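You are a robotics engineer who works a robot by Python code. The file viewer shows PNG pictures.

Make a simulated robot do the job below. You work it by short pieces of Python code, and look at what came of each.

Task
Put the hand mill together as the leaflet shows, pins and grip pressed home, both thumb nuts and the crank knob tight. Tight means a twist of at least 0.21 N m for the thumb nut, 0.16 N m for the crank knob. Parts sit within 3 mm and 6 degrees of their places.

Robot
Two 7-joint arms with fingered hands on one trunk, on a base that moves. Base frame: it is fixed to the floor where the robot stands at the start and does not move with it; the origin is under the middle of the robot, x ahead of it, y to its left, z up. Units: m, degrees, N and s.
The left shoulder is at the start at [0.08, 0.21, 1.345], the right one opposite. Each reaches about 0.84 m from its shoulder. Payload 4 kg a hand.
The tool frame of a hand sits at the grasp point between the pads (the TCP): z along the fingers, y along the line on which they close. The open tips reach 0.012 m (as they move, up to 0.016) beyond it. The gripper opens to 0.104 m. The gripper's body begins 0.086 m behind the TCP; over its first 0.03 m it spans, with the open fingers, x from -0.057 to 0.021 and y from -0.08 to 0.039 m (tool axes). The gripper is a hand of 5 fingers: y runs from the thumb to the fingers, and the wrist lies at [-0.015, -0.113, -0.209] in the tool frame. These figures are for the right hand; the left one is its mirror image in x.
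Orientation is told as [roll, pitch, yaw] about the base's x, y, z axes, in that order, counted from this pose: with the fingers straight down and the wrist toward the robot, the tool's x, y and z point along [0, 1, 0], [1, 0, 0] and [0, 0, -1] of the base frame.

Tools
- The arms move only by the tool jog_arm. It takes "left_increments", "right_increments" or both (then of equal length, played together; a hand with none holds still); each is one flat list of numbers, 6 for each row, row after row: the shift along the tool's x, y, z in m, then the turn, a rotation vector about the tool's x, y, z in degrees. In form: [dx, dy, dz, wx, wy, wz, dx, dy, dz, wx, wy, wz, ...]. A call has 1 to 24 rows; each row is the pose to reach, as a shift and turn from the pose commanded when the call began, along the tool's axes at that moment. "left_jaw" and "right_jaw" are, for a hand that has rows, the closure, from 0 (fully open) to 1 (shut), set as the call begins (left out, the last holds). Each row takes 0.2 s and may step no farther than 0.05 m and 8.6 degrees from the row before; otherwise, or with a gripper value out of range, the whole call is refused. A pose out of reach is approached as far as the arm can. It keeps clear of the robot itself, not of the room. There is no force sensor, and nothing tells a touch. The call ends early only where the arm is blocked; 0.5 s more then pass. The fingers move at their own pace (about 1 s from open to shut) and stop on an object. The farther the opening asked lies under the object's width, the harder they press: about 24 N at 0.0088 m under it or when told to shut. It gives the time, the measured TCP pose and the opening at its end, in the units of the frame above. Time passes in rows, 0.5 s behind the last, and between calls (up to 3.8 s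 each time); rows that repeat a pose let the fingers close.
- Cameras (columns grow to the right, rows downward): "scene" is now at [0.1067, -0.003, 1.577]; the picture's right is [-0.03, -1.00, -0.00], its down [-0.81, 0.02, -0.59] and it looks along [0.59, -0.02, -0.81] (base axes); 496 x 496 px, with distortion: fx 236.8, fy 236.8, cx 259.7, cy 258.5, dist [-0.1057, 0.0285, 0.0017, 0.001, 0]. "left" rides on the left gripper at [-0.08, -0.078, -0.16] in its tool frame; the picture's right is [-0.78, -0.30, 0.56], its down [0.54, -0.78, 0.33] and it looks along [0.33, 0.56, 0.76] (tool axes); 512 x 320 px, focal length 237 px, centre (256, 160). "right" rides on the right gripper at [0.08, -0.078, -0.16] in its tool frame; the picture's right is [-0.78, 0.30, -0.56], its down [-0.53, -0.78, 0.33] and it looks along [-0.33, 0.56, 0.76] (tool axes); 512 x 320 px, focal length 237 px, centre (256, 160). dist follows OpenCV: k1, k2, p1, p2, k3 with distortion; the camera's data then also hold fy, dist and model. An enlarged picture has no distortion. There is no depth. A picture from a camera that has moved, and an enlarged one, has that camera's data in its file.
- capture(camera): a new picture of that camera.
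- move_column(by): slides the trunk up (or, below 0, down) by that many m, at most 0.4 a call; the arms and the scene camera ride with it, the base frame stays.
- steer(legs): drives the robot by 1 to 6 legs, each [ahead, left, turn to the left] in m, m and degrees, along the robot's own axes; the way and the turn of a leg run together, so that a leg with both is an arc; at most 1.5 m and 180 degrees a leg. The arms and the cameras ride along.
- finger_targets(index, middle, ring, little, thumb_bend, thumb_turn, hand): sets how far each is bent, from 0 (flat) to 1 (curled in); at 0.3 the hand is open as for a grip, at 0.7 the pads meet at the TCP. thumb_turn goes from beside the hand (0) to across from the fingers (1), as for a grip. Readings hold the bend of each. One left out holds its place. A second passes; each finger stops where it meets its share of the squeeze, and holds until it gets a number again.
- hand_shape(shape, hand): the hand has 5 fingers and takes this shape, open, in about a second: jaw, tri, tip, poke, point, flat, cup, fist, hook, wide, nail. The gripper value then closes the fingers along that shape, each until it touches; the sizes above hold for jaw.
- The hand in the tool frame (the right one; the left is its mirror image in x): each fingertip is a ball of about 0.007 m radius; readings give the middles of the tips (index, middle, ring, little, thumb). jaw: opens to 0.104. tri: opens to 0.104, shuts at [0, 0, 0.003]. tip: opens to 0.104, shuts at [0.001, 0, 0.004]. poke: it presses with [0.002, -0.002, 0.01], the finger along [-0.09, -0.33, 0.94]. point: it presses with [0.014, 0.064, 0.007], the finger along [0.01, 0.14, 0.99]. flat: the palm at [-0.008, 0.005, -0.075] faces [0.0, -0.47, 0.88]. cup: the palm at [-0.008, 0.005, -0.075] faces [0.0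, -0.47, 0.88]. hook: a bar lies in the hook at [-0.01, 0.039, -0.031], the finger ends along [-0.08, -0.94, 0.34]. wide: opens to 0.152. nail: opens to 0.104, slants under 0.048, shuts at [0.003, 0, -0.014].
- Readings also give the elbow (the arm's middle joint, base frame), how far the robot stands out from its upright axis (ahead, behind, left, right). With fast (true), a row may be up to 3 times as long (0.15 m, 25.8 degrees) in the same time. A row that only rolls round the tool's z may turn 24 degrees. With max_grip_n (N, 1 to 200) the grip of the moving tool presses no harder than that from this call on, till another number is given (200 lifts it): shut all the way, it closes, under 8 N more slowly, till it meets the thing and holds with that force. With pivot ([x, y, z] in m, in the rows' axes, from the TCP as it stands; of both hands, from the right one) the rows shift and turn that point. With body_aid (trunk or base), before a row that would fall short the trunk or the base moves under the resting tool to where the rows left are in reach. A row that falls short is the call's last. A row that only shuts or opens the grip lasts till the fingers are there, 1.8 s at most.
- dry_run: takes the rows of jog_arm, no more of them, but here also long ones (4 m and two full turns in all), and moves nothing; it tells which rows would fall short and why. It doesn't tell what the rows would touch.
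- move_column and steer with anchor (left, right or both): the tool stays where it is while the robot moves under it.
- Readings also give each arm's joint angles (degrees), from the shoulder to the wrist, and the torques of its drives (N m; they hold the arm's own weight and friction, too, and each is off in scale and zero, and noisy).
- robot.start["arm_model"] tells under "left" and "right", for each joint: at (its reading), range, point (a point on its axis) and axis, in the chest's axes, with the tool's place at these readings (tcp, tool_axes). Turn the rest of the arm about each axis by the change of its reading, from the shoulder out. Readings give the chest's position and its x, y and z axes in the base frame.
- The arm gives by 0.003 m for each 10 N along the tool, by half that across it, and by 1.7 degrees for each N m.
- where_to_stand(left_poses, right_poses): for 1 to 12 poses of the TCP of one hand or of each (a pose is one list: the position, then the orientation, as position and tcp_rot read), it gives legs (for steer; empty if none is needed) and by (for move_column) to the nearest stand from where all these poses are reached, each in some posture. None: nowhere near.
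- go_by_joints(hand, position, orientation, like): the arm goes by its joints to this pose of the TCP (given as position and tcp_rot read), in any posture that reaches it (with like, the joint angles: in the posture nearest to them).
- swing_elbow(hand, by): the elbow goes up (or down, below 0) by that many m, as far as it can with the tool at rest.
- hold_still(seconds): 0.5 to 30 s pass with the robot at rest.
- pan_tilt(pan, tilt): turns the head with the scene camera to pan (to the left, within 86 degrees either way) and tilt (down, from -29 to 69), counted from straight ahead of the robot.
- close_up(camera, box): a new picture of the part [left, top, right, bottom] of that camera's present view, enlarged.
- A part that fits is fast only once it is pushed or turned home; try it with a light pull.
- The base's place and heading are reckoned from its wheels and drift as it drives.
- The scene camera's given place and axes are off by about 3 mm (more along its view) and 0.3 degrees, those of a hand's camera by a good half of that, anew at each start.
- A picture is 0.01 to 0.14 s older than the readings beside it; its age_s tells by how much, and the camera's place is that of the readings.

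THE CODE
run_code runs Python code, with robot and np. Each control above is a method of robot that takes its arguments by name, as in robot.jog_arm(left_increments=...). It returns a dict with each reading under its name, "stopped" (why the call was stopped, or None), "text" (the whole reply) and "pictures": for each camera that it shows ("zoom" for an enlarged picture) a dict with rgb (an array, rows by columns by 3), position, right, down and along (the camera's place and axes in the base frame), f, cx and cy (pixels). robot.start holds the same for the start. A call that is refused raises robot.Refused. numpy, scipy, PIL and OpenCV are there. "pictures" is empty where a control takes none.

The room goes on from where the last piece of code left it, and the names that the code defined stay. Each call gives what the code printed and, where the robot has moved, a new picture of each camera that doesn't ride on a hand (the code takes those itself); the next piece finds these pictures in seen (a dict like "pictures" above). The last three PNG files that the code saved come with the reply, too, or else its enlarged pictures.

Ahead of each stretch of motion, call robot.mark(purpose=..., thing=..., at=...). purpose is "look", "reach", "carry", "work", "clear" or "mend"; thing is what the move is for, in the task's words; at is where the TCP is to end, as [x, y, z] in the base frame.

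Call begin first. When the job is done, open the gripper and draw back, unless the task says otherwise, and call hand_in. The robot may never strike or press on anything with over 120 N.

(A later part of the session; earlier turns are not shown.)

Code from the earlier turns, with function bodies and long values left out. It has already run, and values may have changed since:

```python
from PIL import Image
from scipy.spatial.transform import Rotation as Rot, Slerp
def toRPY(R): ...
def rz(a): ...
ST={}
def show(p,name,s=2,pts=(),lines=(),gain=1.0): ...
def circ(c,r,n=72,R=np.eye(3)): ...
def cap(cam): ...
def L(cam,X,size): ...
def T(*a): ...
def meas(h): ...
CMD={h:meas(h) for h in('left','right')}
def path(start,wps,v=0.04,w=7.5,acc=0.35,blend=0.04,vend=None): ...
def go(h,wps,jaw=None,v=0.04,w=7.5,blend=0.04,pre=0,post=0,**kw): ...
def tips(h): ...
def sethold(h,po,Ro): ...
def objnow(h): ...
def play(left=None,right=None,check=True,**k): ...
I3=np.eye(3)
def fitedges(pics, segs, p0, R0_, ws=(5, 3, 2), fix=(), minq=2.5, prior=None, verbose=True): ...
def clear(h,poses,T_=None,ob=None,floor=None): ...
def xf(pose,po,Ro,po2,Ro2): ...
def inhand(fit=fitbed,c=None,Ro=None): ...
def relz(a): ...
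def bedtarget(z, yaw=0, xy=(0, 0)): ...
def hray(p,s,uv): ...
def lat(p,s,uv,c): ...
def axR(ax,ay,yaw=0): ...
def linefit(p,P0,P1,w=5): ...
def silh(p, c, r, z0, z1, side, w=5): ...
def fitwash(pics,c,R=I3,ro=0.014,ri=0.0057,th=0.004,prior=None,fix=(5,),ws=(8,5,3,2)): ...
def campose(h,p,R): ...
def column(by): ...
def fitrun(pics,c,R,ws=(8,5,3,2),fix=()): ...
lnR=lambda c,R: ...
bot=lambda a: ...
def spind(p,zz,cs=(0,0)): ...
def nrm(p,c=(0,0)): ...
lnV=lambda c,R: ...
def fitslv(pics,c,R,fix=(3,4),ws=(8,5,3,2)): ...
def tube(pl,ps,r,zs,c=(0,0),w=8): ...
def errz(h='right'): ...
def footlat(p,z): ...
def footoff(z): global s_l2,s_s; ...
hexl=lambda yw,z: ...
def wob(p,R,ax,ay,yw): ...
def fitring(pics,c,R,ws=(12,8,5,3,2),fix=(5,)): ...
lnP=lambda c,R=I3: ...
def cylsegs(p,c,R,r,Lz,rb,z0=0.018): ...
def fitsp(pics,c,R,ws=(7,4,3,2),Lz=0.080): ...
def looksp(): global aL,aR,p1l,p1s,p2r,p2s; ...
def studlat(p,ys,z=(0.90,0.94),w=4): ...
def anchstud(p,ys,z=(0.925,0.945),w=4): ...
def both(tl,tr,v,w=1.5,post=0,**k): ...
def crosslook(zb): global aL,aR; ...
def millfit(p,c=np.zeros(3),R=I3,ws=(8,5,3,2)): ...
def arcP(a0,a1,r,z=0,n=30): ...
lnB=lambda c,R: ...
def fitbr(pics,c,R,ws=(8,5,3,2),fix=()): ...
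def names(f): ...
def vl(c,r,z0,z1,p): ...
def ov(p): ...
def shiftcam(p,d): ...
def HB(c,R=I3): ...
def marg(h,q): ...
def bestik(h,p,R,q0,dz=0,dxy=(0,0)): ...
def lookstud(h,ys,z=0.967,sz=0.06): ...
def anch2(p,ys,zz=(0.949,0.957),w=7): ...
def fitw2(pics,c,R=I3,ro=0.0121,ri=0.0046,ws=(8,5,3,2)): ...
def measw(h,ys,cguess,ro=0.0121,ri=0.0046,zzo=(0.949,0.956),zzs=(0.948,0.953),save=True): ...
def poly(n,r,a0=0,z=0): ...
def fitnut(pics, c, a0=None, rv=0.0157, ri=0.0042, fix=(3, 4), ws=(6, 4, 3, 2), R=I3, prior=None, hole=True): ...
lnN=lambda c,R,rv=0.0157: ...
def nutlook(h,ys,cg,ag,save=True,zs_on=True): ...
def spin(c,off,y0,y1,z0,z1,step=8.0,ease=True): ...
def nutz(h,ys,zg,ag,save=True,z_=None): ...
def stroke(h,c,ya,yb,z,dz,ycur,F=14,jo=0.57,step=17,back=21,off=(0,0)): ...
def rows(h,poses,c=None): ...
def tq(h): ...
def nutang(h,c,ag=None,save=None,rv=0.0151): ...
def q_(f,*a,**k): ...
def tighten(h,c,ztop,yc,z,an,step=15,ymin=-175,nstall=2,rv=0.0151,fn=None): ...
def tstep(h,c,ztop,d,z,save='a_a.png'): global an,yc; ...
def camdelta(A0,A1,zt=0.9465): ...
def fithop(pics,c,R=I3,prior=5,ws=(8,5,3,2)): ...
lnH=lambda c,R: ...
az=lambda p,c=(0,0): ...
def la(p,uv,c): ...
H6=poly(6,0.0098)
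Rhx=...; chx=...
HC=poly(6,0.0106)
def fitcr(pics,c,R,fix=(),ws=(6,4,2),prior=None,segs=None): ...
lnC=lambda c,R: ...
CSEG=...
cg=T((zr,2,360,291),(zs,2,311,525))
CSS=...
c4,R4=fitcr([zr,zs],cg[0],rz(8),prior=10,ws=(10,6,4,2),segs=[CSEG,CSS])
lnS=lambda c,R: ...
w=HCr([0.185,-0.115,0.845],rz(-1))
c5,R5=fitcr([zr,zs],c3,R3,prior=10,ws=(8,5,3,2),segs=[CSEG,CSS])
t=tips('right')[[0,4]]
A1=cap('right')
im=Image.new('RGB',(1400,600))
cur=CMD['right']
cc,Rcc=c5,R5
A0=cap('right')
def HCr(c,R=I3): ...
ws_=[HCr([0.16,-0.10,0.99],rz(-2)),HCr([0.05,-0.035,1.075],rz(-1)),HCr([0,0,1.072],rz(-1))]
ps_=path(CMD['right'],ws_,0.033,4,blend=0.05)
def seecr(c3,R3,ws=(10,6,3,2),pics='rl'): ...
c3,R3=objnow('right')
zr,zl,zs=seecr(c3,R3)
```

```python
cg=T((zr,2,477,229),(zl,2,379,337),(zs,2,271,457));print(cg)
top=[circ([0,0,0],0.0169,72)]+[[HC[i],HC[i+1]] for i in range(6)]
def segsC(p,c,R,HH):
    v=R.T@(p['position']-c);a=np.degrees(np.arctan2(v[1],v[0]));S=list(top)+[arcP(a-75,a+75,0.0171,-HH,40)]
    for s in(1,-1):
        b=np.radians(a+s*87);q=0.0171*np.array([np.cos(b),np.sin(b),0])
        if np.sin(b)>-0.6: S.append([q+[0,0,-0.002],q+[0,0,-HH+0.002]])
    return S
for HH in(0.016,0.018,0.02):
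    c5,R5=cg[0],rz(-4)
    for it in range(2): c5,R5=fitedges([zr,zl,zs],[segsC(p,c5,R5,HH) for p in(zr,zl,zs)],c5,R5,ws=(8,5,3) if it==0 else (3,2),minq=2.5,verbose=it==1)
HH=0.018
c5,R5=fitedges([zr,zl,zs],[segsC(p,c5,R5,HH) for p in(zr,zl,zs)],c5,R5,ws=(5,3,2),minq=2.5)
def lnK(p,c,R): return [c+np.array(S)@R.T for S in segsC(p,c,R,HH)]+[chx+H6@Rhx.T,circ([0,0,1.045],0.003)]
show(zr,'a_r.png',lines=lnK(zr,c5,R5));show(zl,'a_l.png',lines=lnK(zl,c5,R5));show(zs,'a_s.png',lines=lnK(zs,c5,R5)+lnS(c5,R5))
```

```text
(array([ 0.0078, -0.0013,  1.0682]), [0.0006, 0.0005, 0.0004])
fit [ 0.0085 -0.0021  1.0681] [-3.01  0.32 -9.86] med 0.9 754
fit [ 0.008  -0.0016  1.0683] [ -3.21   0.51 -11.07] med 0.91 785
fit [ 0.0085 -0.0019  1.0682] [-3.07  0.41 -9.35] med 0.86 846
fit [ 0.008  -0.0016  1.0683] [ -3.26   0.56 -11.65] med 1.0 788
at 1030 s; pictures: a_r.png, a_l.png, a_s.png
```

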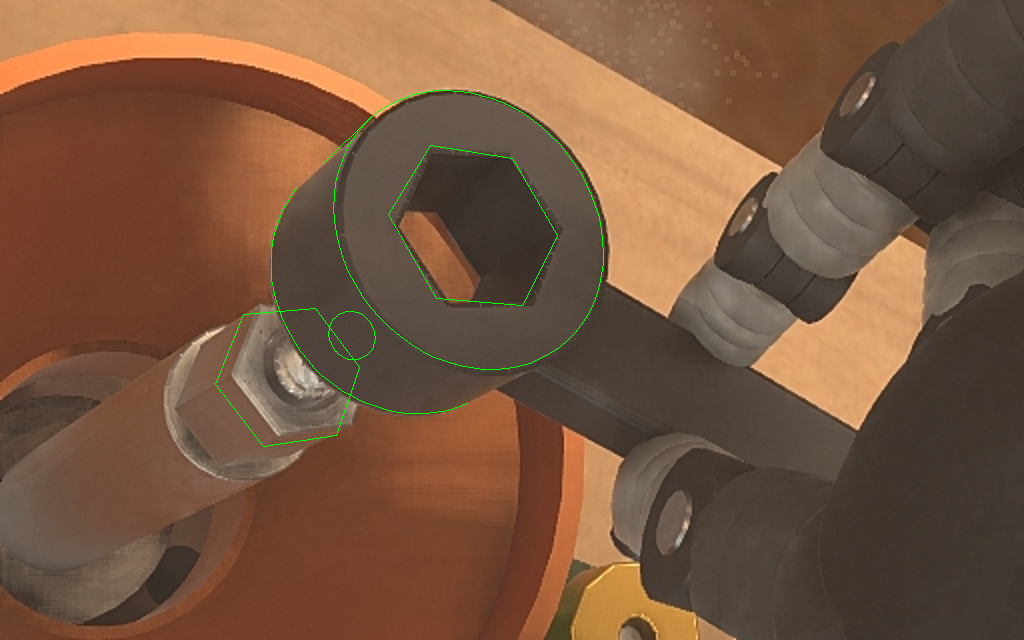

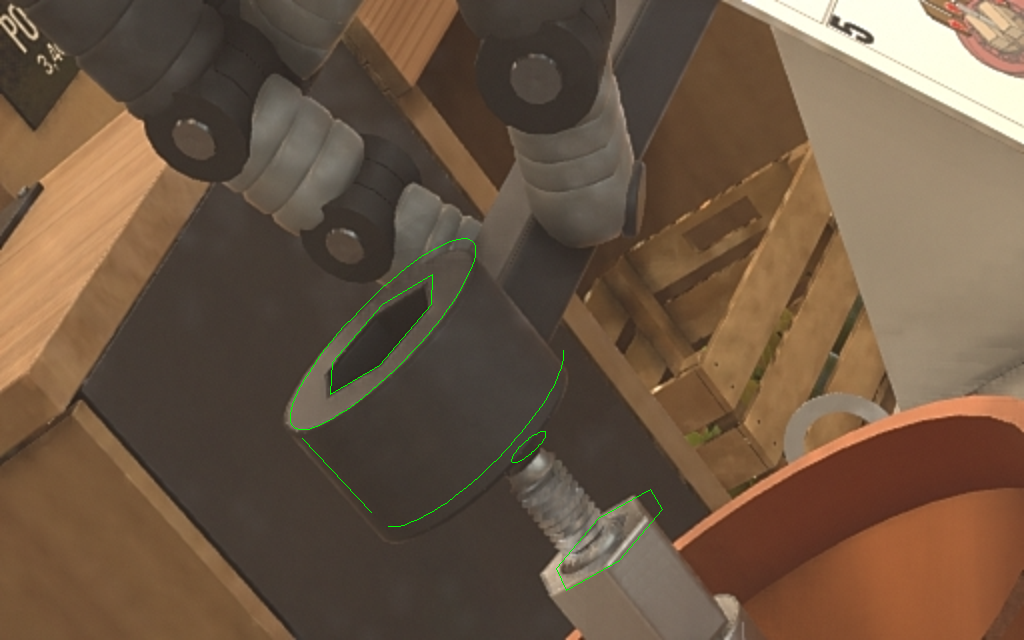

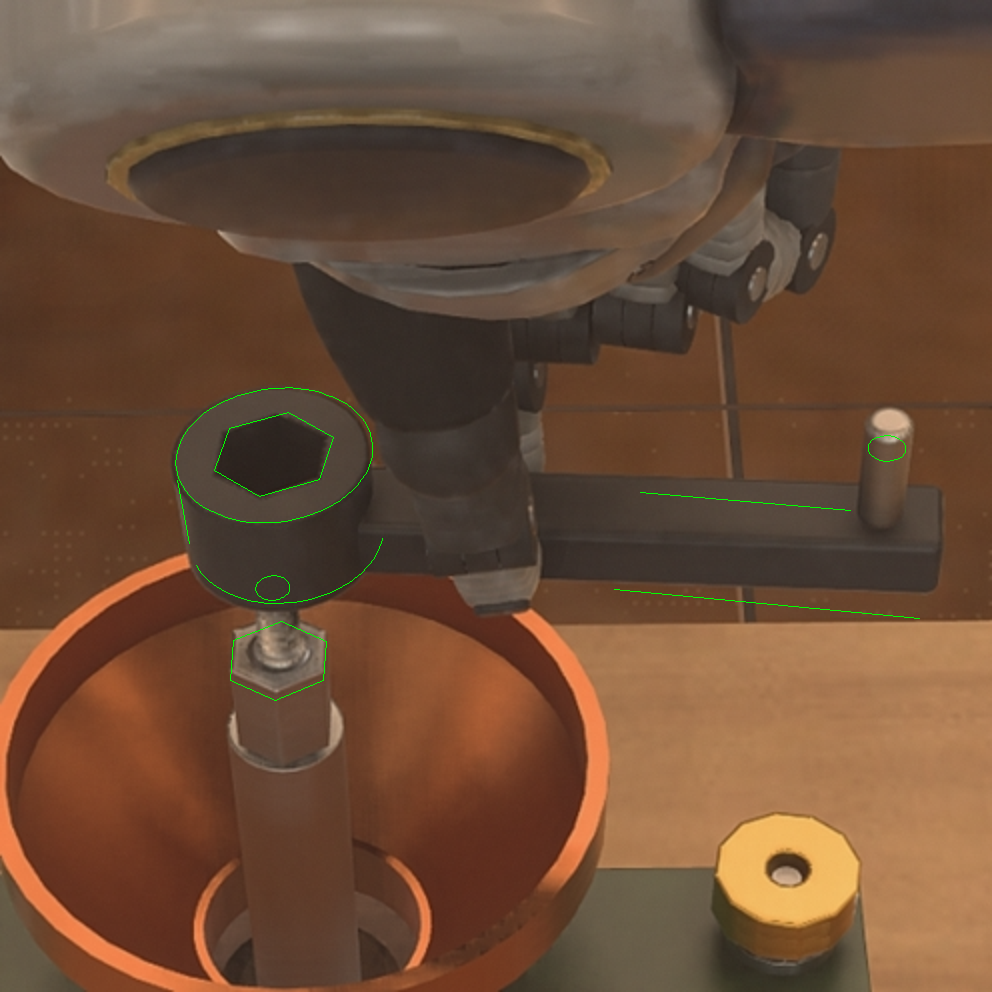

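```python
HH=0.02
def fithex(pics,c,R):
    segs=[]
    for p in pics:
        v=R.T@(p['position']-c);a=np.degrees(np.arctan2(v[1],v[0]));S=[]
        for i in range(6):
            m=30+60*i;d=abs((m-a+180)%360-180)
            if d<125: S.append([H6[i],H6[i+1]])
        S.append(arcP(a-100,a+100,0.011,-0.02,40));segs.append(S)
    return fitedges(pics,segs,c,R,ws=(8,5,3,2),fix=(3,4),minq=3)
hx,Rx=fithex([zr,zl,zs],np.array([0.0008,0,1.0275]),rz(0))
def segs2(p,c,R,d1=0.0105,w=0.008):
    S=segsC(p,c,R,HH);cam=p.get('cam','')
    if p is zr: S+=[[[w,-0.02,-d1],[w,-0.03,-d1]],[[w,-0.046,-d1],[w,-0.06,-d1]],[[-w,-0.018,-HH],[-w,-0.032,-HH]]]
    if p is zs: S+=[[[w,-0.055,-d1],[w,-0.097,-d1]],[[-w,-0.052,-HH],[-w,-0.112,-HH]]]
    return S
for d1 in(0.009,0.01,0.011,0.012):
    c6,R6=np.array([0.008,-0.0016,1.0683]),axR(0.5,2.5,-7)
    for it in range(2): c6,R6=fitedges([zr,zl,zs],[segs2(p,c6,R6,d1) for p in(zr,zl,zs)],c6,R6,ws=(12,8,5,3) if it==0 else (3,2),minq=2.5,verbose=it==1)
c6,R6=fitedges([zr,zl,zs],[segs2(p,c6,R6,0.01) for p in(zr,zl,zs)],c6,R6,ws=(4,3,2),minq=2.5)
def lnK(p,c,R): return [c+np.array(S)@R.T for S in segs2(p,c,R,0.01)]+[hx+H6@Rx.T,circ(hx-[0,0,0.02],0.011)]
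show(zr,'a_r.png',lines=lnK(zr,c6,R6));show(zl,'a_l.png',lines=lnK(zl,c6,R6));show(zs,'a_s.png',lines=lnK(zs,c6,R6))
```

```text
fit [ 0.0014 -0.0002  1.028 ] [ 0.   0.  -2.1] med 1.1 355
fit [ 0.0086 -0.0021  1.0681] [-2.81  0.47 -6.83] med 0.97 972
fit [ 0.0085 -0.0021  1.0681] [-2.89  0.39 -6.12] med 0.85 975
fit [ 0.0086 -0.0022  1.0681] [-2.7   0.21 -5.42] med 0.91 980
fit [ 0.0086 -0.0021  1.0681] [-2.9   0.38 -4.88] med 0.95 965
fit [ 0.0086 -0.0021  1.0681] [-2.88  0.38 -6.14] med 0.83 976
at 1030 s; pictures: a_r.png, a_l.png, a_s.png
```

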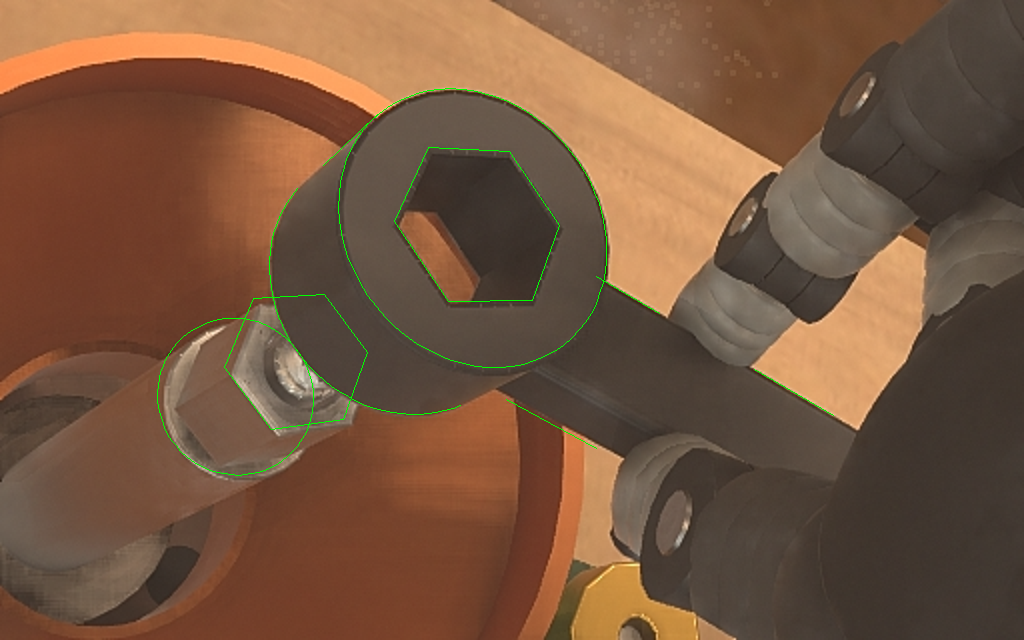

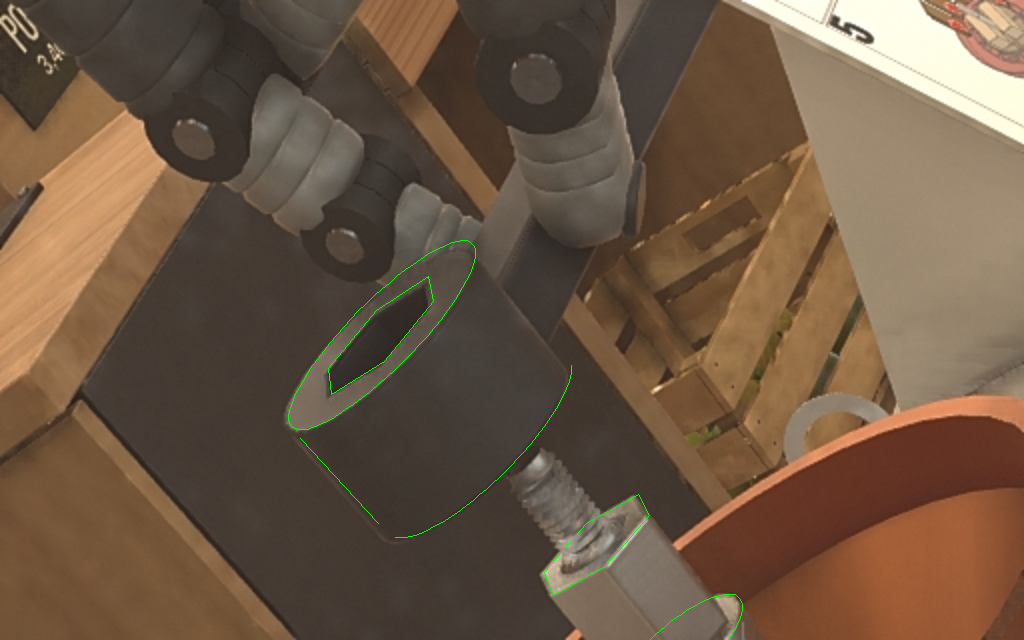

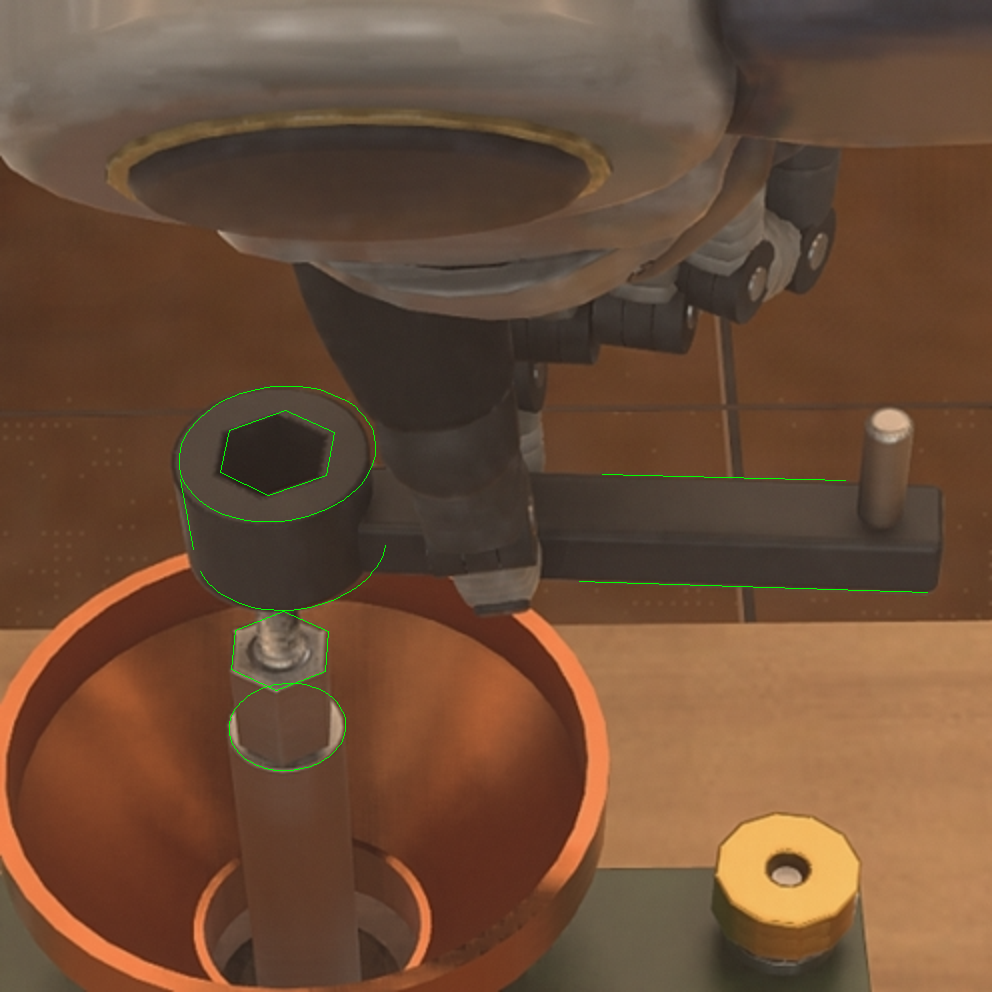

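```python
cur=CMD['right'];cc,Rcc=c6+[0,0.0004,0],R6
def HCr(c,R=I3): return xf(cur,cc,Rcc,c,R)
hc_=np.array([hx[0],hx[1],0]);Rt=rz(-2)
ps_=path(CMD['right'],[HCr(hc_+[0.0005,0,1.067],Rt),HCr(hc_+[0,0,1.0515],Rt)],0.006,2,blend=0.002)
play(right=ps_)
def meascr(c,R,save=True):
    global zr,zl,zs,hx,Rx
    zr,zl,zs=seecr(c,R)
    c1,R1=c,R
    for it in range(2): c1,R1=fitedges([zr,zl,zs],[segs2(p,c1,R1,0.01) for p in(zr,zl,zs)],c1,R1,ws=(16,10,6,3) if it==0 else (3,2),minq=2.5,verbose=it==1)
    out=[]
    for p in(zl,zs):
        l=silh(p,[0.001,0],0.011,0.992,1.004,1,8);r=silh(p,[0.001,0],0.011,0.992,1.004,-1,8);out.append((l[0]+r[0])/2);print('  tube',np.round(np.array([l[0],r[0],l[1],r[1]])*1000,2))
    tc=np.array([0.001,0])+np.linalg.solve([nrm(zl),nrm(zs)],out);print('tube centre',np.round(tc,4),'hub bottom',np.round(c1-R1[:,2]*HH,4))
    if save:
        for p,nm in((zr,'r'),(zl,'l'),(zs,'s')): show(p,f'a_{nm}.png',lines=[c1+np.array(S)@R1.T for S in segs2(p,c1,R1,0.01)]+[np.r_[tc,1.028]+H6@Rx.T,circ(np.r_[tc,1.008],0.011)])
    return c1,R1,tc
c7,R7,tc=meascr(hc_+[0,0,1.0515],Rt)
```

```text
R [ 0.0014 -0.0414  1.0479] [-1.2 -5.1 -3.9] err mm [ 0.9 -1.4  1.4] deg [-0.1  0.3  0. ] w 0.0067 elb [-0.11 -0.34  1.26]
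fit [ 0.0053 -0.0002  1.052 ] [ -1.05  -0.69 -10.48] med 0.85 956
  tube [ 11.64 -10.23   0.51   0.24]
  tube [ 11.28 -10.81   1.31   1.06]
tube centre [0.0016 0.0003] hub bottom [ 0.0055 -0.0006  1.032 ]
at 1031 s; pictures: scene, a_r.png, a_l.png, a_s.png
```

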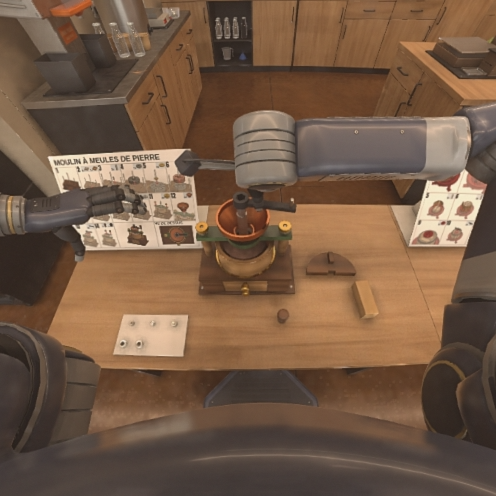

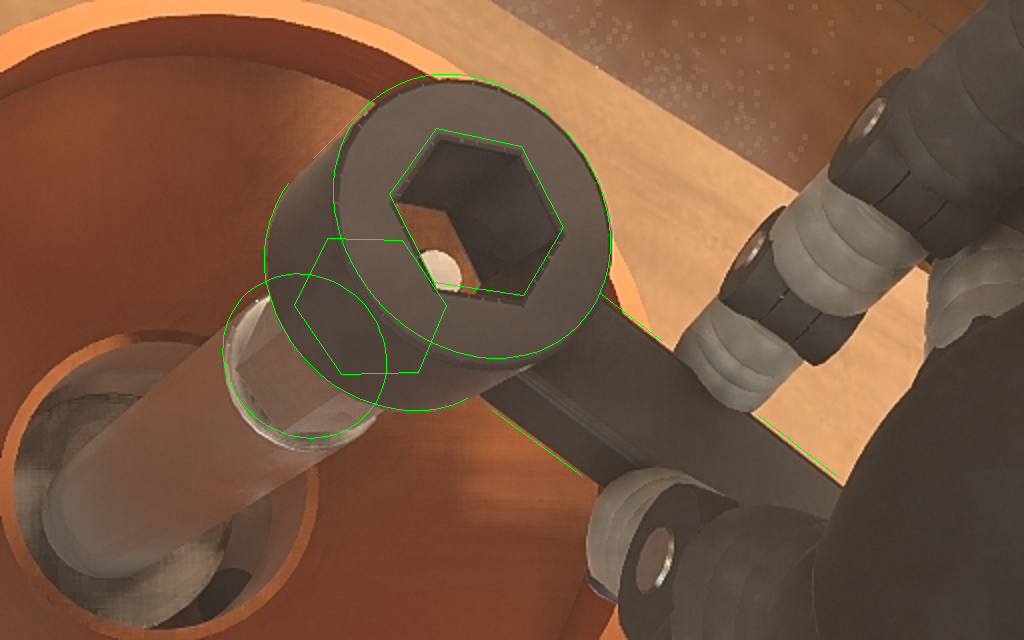

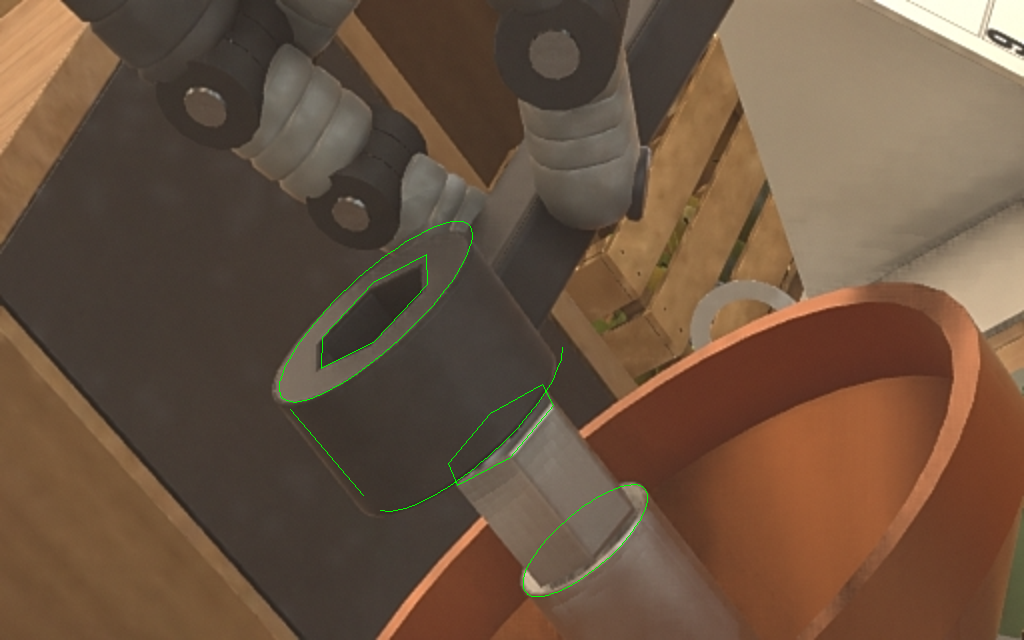

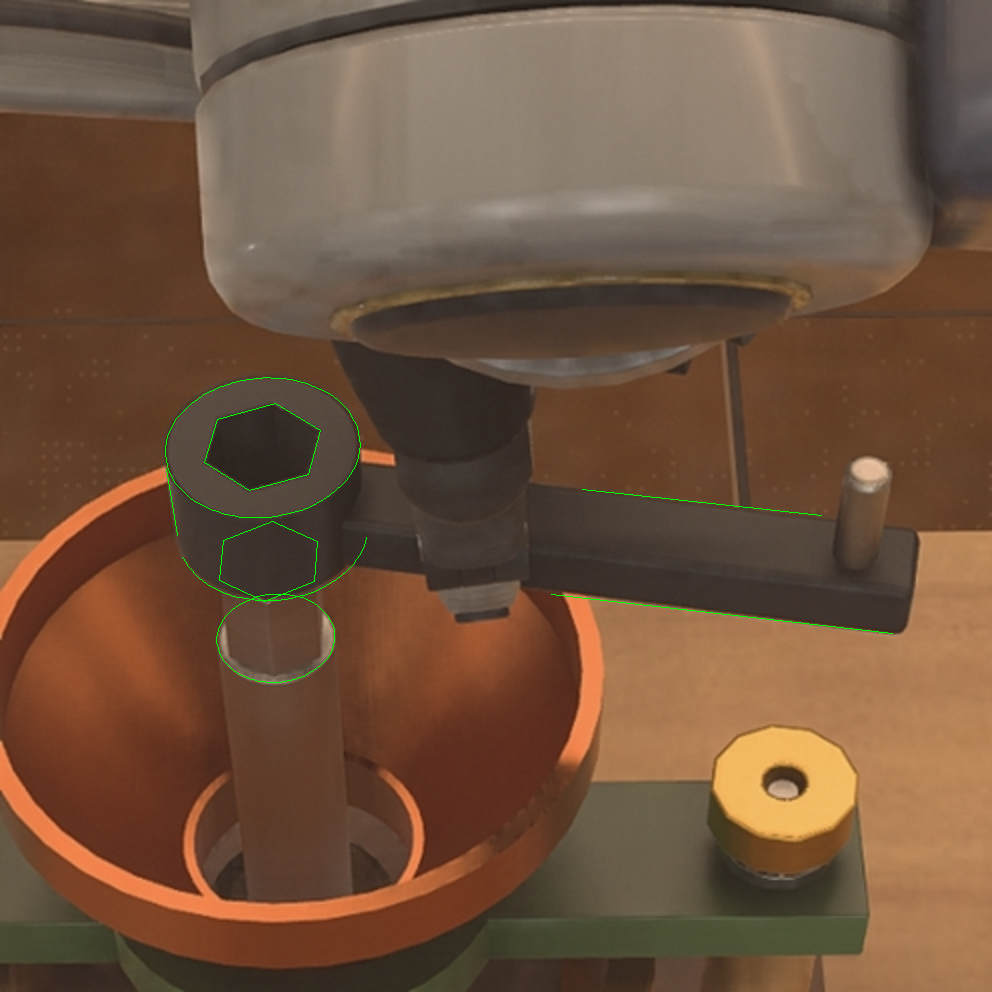

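```python
print(ST['right_fingertips'],ST['right_bend']);t=tips('right')[[0,4]];print(np.round((t-c7)@R7,4));p,R=meas('right');print(np.round(R.T@(c7-p),4),np.round(toRPY(R),1))
```

```text
[[0.0012, 0.0094, 0.0057], [-0.0086, -0.0023, -0.0584], [-0.0261, -0.0052, -0.0648], [-0.0372, -0.0061, -0.0714], [0.0028, -0.0165, 0.0032]] [0.66, 1.0, 1.0, 1.0, 0.63, 1.0]
[[ 0.0132 -0.0388 -0.0099]
 [-0.0128 -0.0401 -0.0094]]
[ 0.0412  0.0015 -0.0049] [-1.2 -5.1 -3.9]
at 1031 s; pictures: none, as the robot has not moved
```

```python
cur=CMD['right'];cc,Rcc=c7+[0.0005,0,0],R7
def HCr(c,R=I3): return xf(cur,cc,Rcc,c,R)
tg=HCr(np.r_[tc,1.0497],rz(-3));mid=path(cur,[tg],0.02,4.5)
print(len(mid));play(right=mid)
c8,R8,tc=meascr(np.r_[tc,1.0497],rz(-3));print(ST['right_fingertips'][0],ST['right_fingertips'][4])
```

```text
5
R [ 0.0021 -0.0399  1.0437] [ 0.1 -4.5  3.5] err mm [ 0.6 -0.2  0.3] deg [0.1 0.3 0. ] w 0.006 elb [-0.11 -0.37  1.25]
fit [-0.0014 -0.0005  1.0488] [ 2.05 -1.65  1.89] med 0.64 1006
  tube [ 11.7  -10.24   0.03   0.37]
  tube [ 11.28 -10.71   1.     0.95]
tube centre [0.0016 0.0004] hub bottom [-0.0008  0.0003  1.0288]
[0.0012, 0.0094, 0.0057] [0.0017, -0.016, 0.0029]
at 1033 s; pictures: scene, a_r.png, a_l.png, a_s.png
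```

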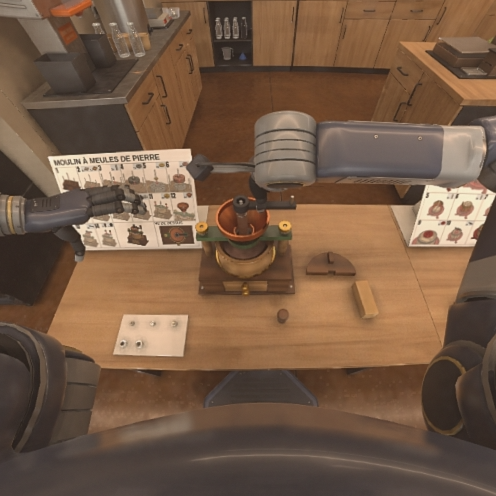

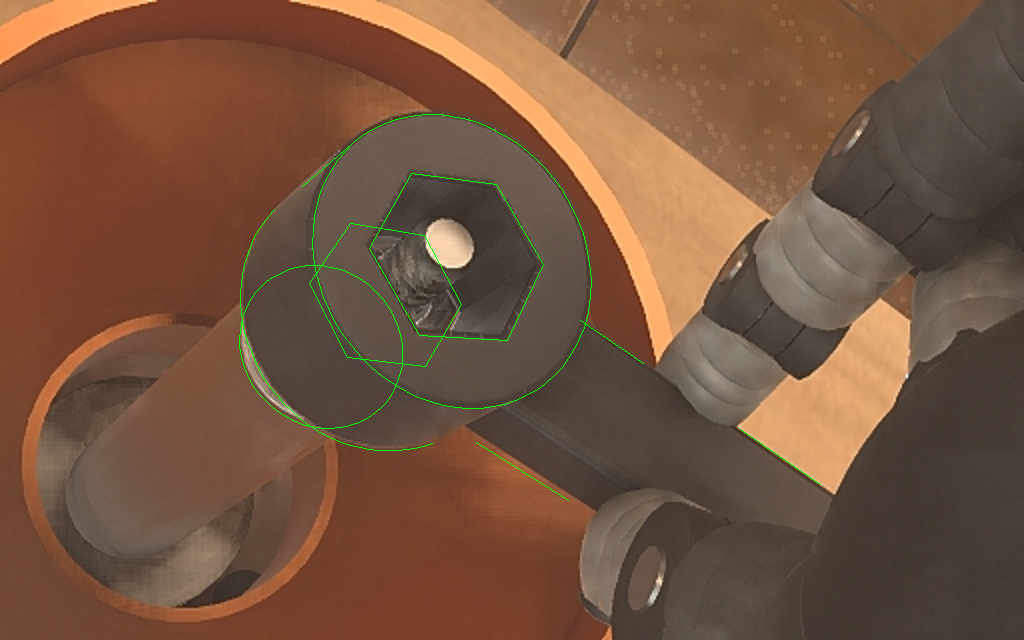

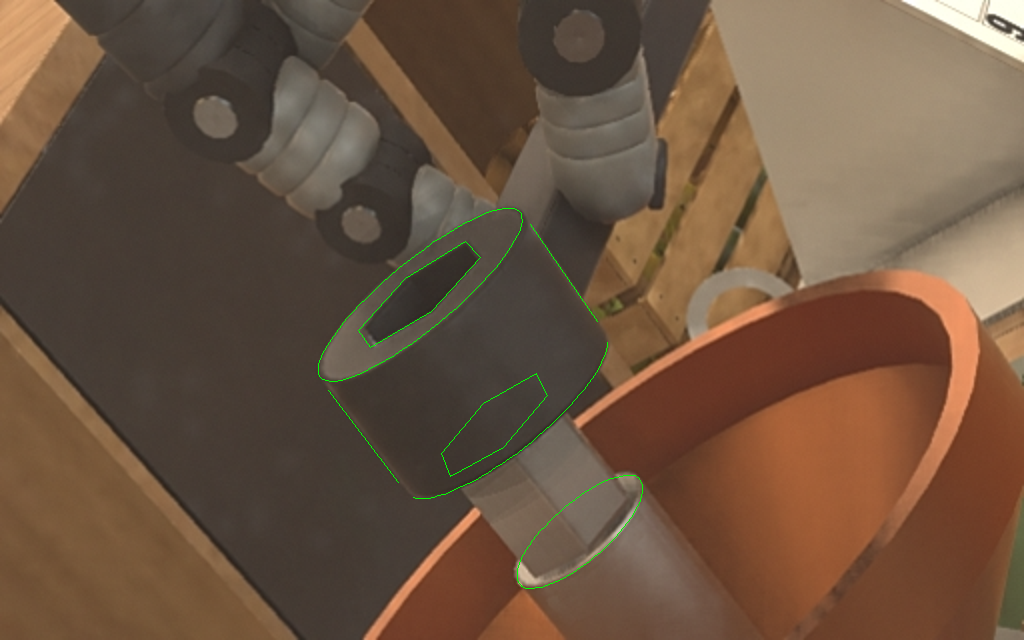

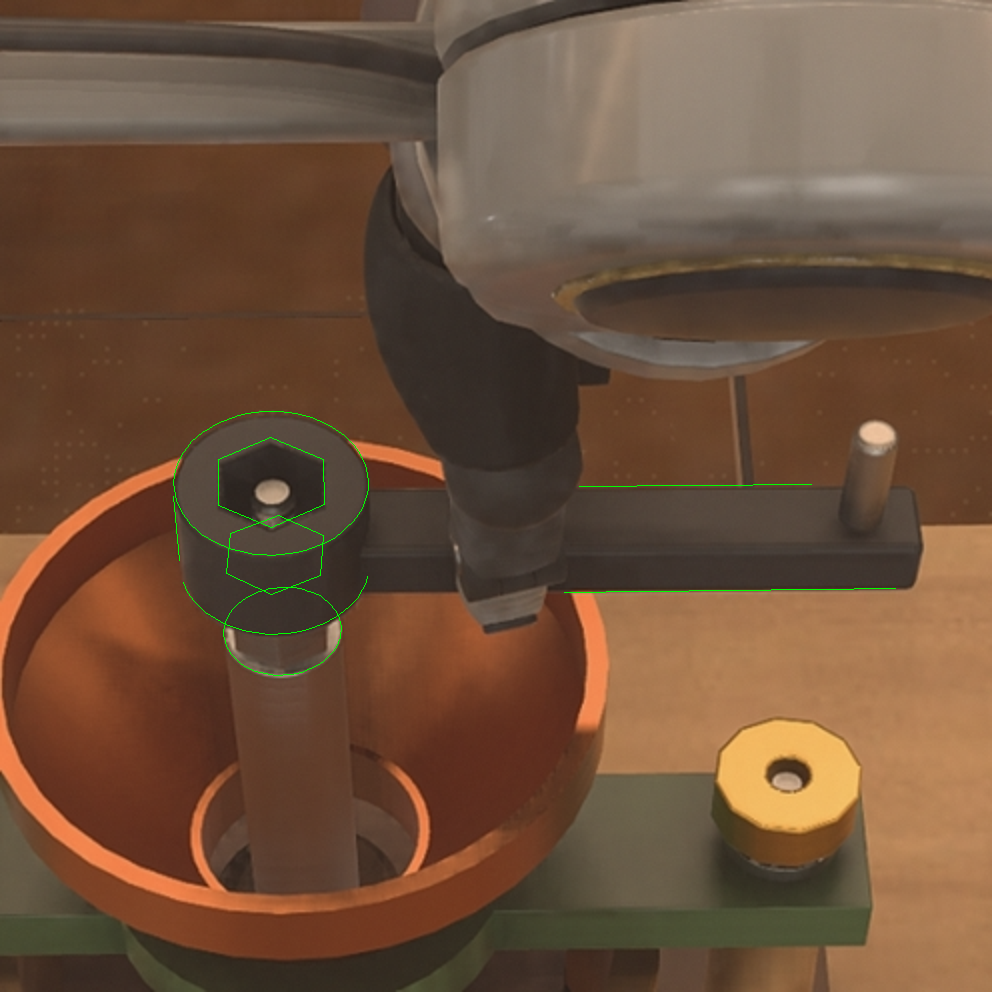

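```python
cur=CMD['right'];cc,Rcc=c8-R8[:,2]*HH,R8
def HCr(c,R=I3): return xf(cur,cc,Rcc,c,R)
def Rint(Ra,Rb,s): return Rot.from_rotvec(s*Rot.from_matrix(Rb@Ra.T).as_rotvec()).as_matrix()@Ra
ps_=[HCr(cc+np.array([dx,0.0001*s,dz])/1000*[1,1000,1],Rint(R8,rz(-2),s)) for dx,dz,s in[(1.2,-0.3,0.35),(2.1,-1.1,0.7),(2.8,-2.0,1),(3.5,-2.8,1),(2.9,-3.8,1),(2.5,-4.6,1)]]
play(right=ps_)
c9,R9,tc=meascr(np.r_[tc,1.045],rz(-2));print(ST['right_fingertips'][0],ST['right_fingertips'][4])
```

```text
R [ 0.0016 -0.0393  1.0432] [-1.8 -2.8 -0.2] err mm [-0.2 -0.1  3. ] deg [0.2 0.3 0.1] w 0.0067 elb [-0.11 -0.35  1.26]
fit [-0.0023 -0.0023  1.0492] [3.21 2.   4.13] med 0.57 1006
  tube [ 11.79 -10.16   0.04   0.03]
  tube [ 11.37 -10.72   1.11   0.95]
tube centre [0.0017 0.0004] hub bottom [-0.0031 -0.0012  1.0293]
[0.0012, 0.0094, 0.0057] [-0.0014, -0.0158, 0.0024]
at 1034 s; pictures: scene, a_r.png, a_l.png, a_s.png
```

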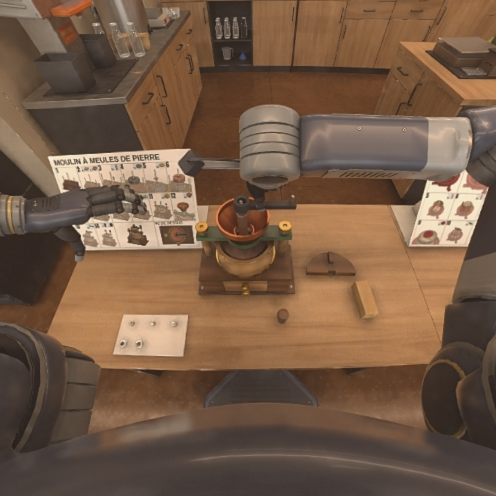

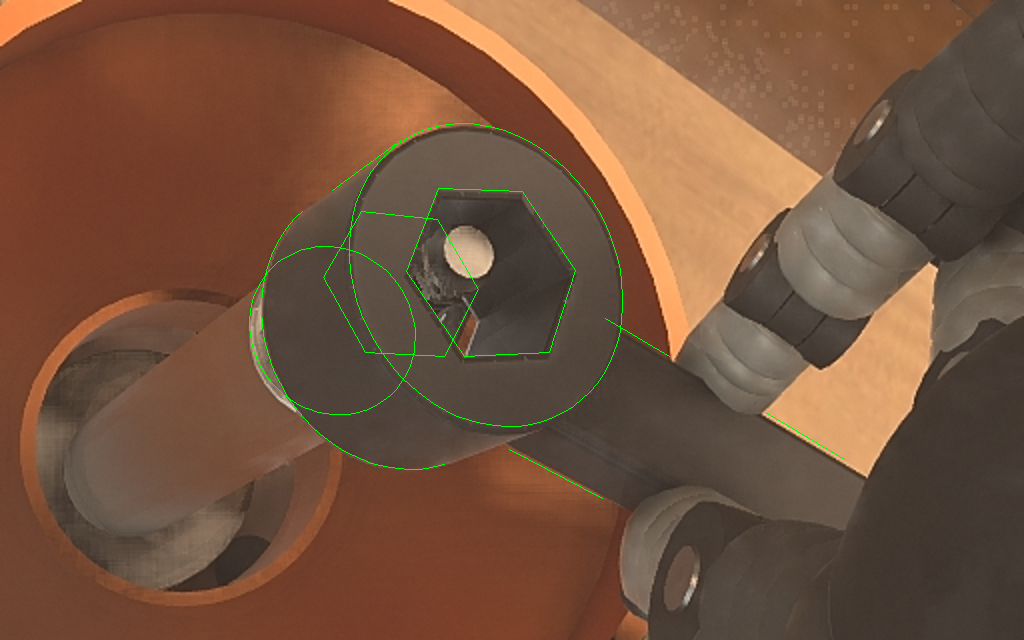

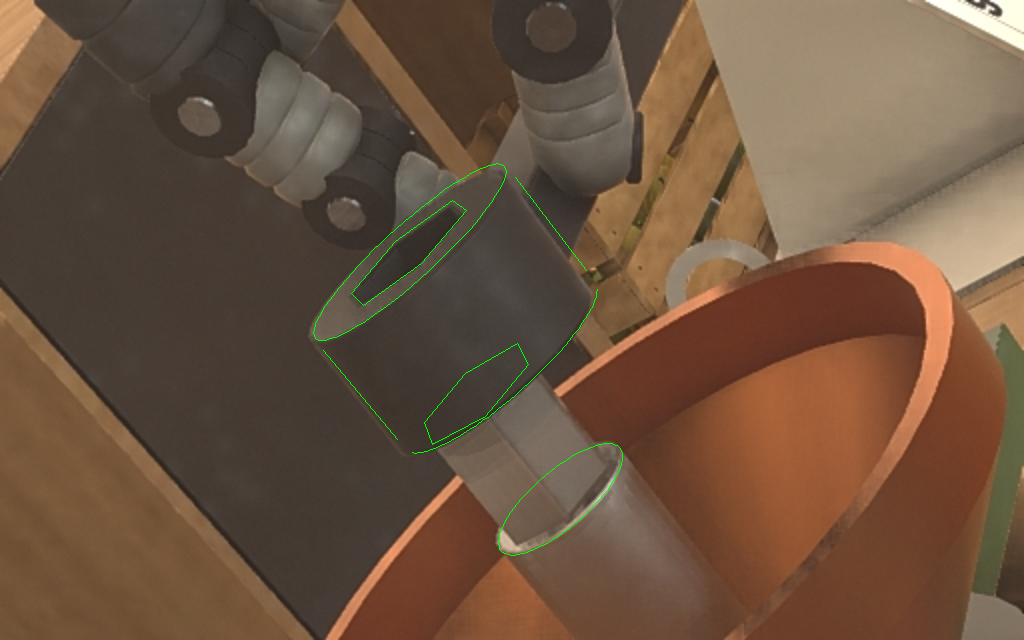

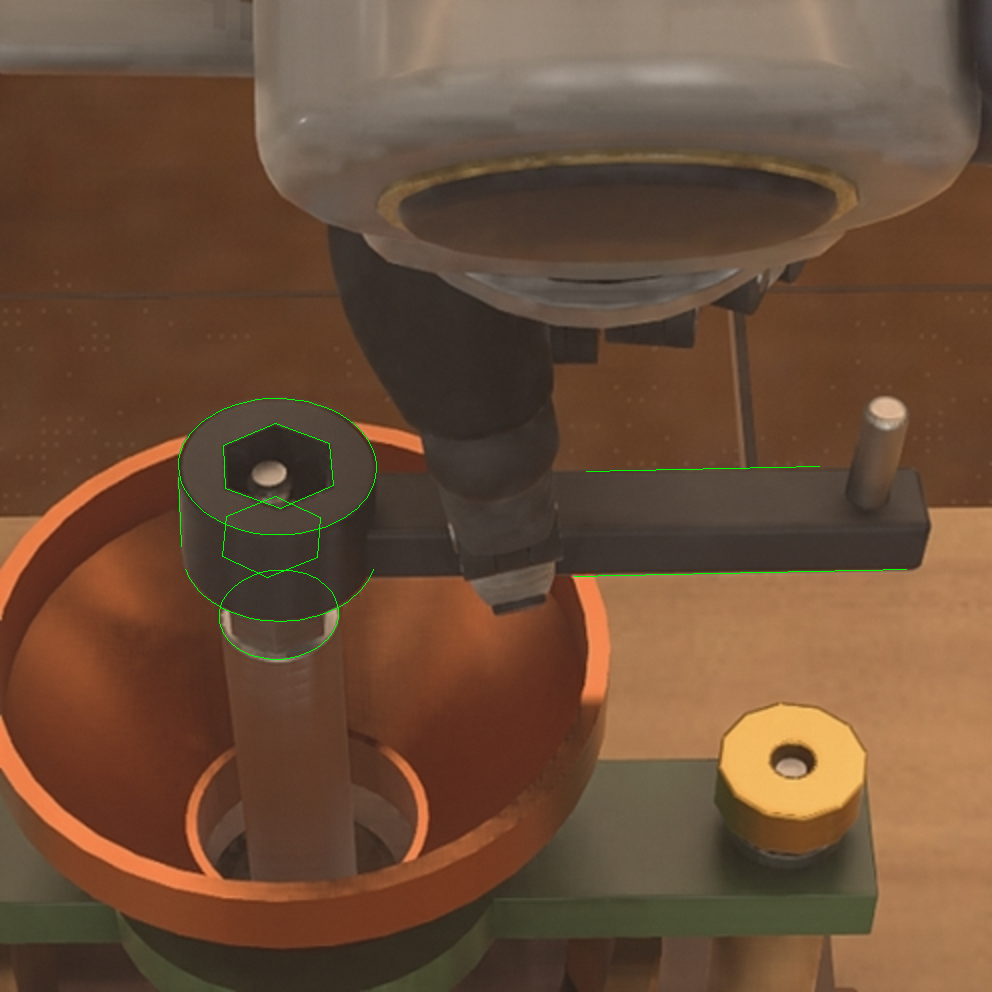

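```python
cur=(CMD['right'][0]+[0,0,0.0025],CMD['right'][1]);cc,Rcc=c9-R9[:,2]*HH,R9
def HCr(c,R=I3): return xf(cur,cc,Rcc,c,R)
Rt=lambda ax,yw:axR(ax,0,yw)
W=[([-0.003,-0.0004,1.0285],Rint(R9,Rt(-7,2),0.5)),([-0.003,0.0002,1.0278],Rt(-7,2)),([-0.001,0.0004,1.0272],Rt(-7,0.5)),([0.0017,0.0004,1.0266],Rt(-7,-1.5)),([0.004,0.0004,1.0258],Rt(-7,-3)),([0.0056,0.0004,1.025],Rt(-7,-4)),([0.005,0.0004,1.0235],Rt(-5,-4)),([0.0035,0.0004,1.022],Rt(-3,-3))]
play(right=[HCr(np.array(c),R) for c,R in W])
c10,R10,tc=meascr(np.r_[tc,1.043],Rt(-3,-2));print(ST['right_fingertips'][0],ST['right_fingertips'][4])
```

```text
R [ 0.0031 -0.0384  1.0401] [-4.4 -8.3 -7.3] err mm [ 0.7 -1.4  2.5] deg [ 0.3 -0.  -0.1] w 0.0062 elb [-0.1  -0.31  1.27]
fit [ 0.0006 -0.0006  1.0448] [ 0.55 -3.05  0.21] med 0.79 914
  tube [12.36 -9.59  0.07  0.04]
  tube [ 11.38 -10.62   0.81   0.79]
tube centre [0.0023 0.0005] hub bottom [ 0.0017 -0.0004  1.0249]
[0.0012, 0.0094, 0.0057] [-0.0029, -0.0161, 0.0033]
at 1036 s; pictures: scene, a_r.png, a_l.png, a_s.png
```

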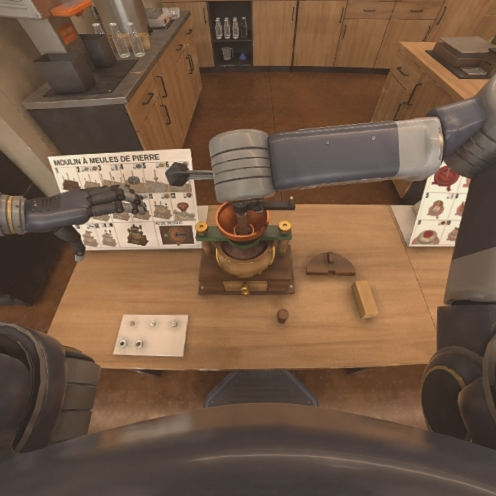

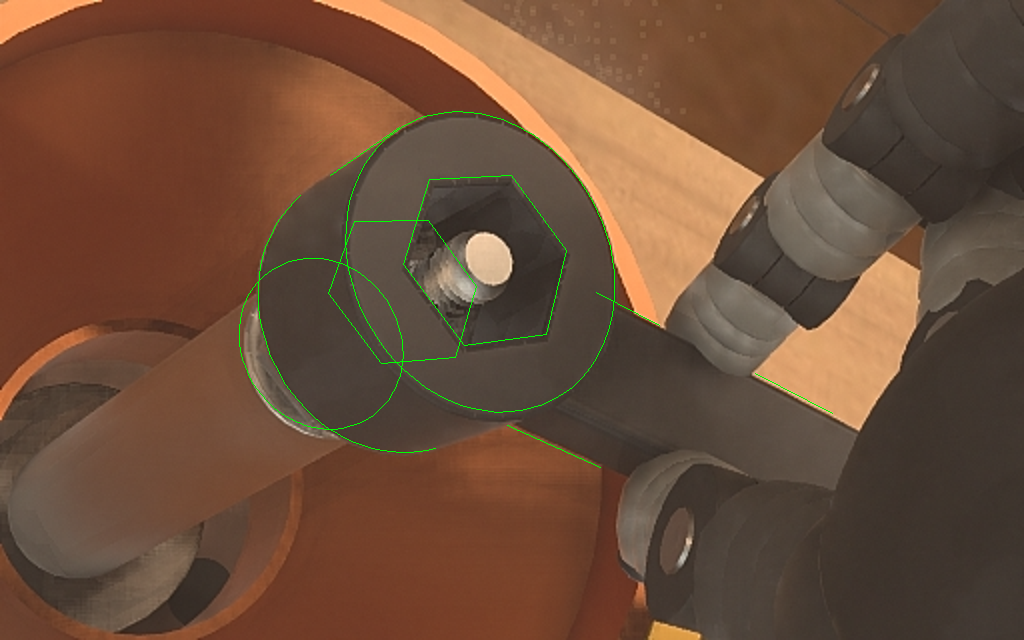

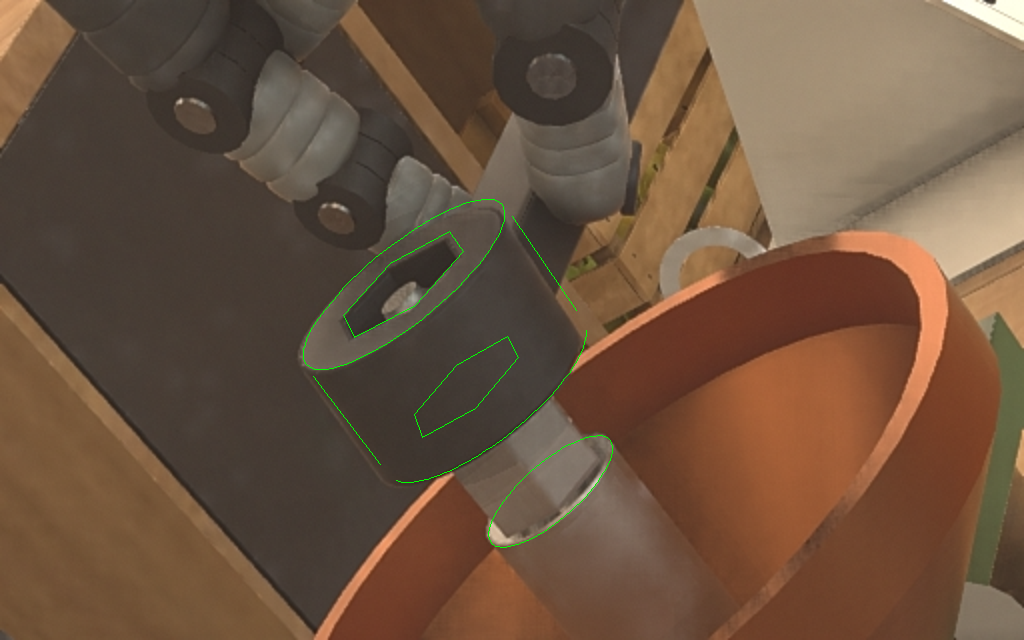

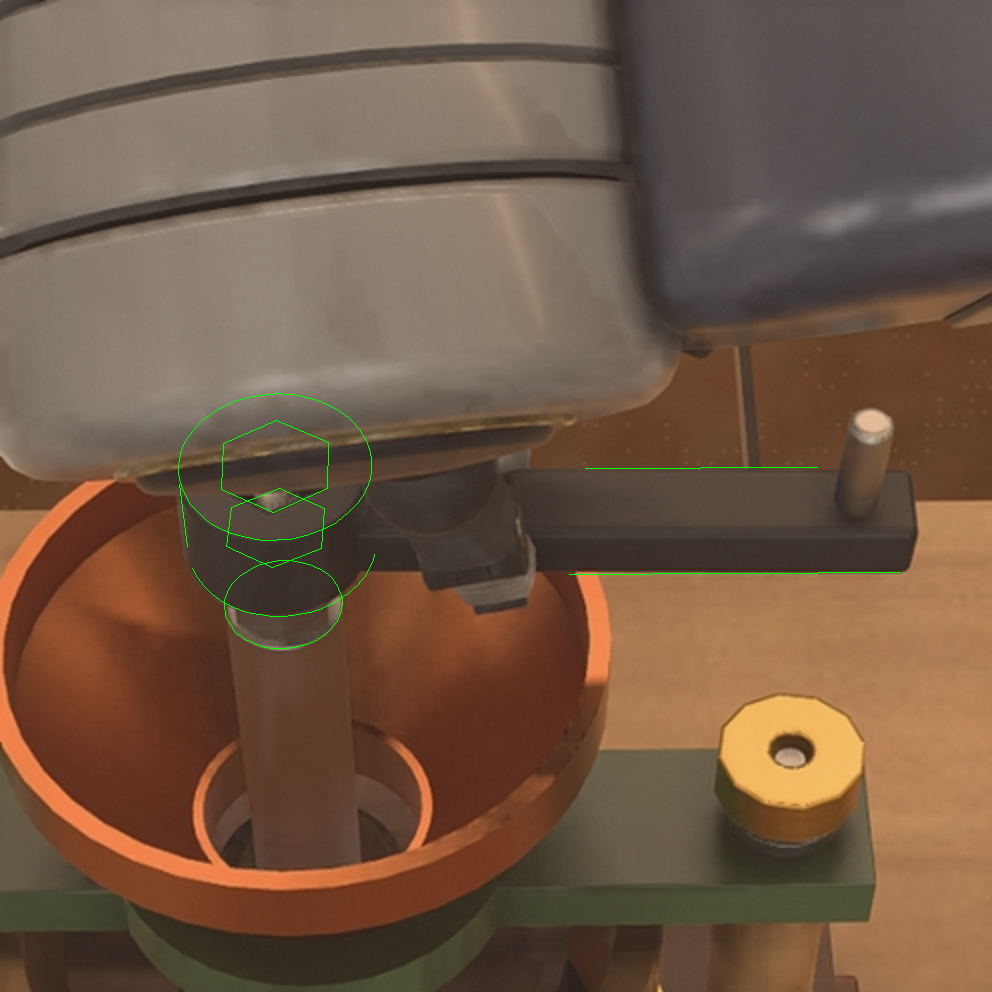

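```python
cur=(CMD['right'][0]+[0,0,0.0015],CMD['right'][1]);cc,Rcc=c10-R10[:,2]*HH,R10
def HCr(c,R=I3): return xf(cur,cc,Rcc,c,R)
W=[([0.0012,0.0002,1.0228],axR(-1,0.3,0)),([0.001,0.0003,1.0205],axR(0,0.5,0)),([0.001,0.0003,1.018],axR(0,0.5,0)),([0.001,0.0003,1.016],axR(0,0.5,0))]
play(right=[HCr(np.array(c),R) for c,R in W])
zl=L('left',[0,-0.015,1.02],0.08);zr=L('right',[0,-0.012,1.03],0.075);zs=L('scene',[0,-0.04,1.03],0.12)
c11,R11=fitedges([zr,zl],[segs2(p,np.r_[tc,1.037],I3,0.01) for p in(zr,zl)],np.r_[tc,1.037],I3,ws=(16,10,6,3,2),minq=2.5)
show(zl,'a_l.png',lines=[c11+np.array(S)@R11.T for S in segs2(zl,c11,R11,0.01)]);show(zs,'a_s.png')
```

```text
R [ 0.0032 -0.0374  1.0329] [-6.2 -5.1 -7.4] err mm [ 0.9 -1.3  2.1] deg [-0.1  0.3 -0.1] w 0.0069 elb [-0.1  -0.31  1.26]
fit [0.001  0.0007 1.0384] [ 0.47 -0.03 -1.71] med 0.68 666
at 1037 s; pictures: scene, a_l.png, a_s.png
```

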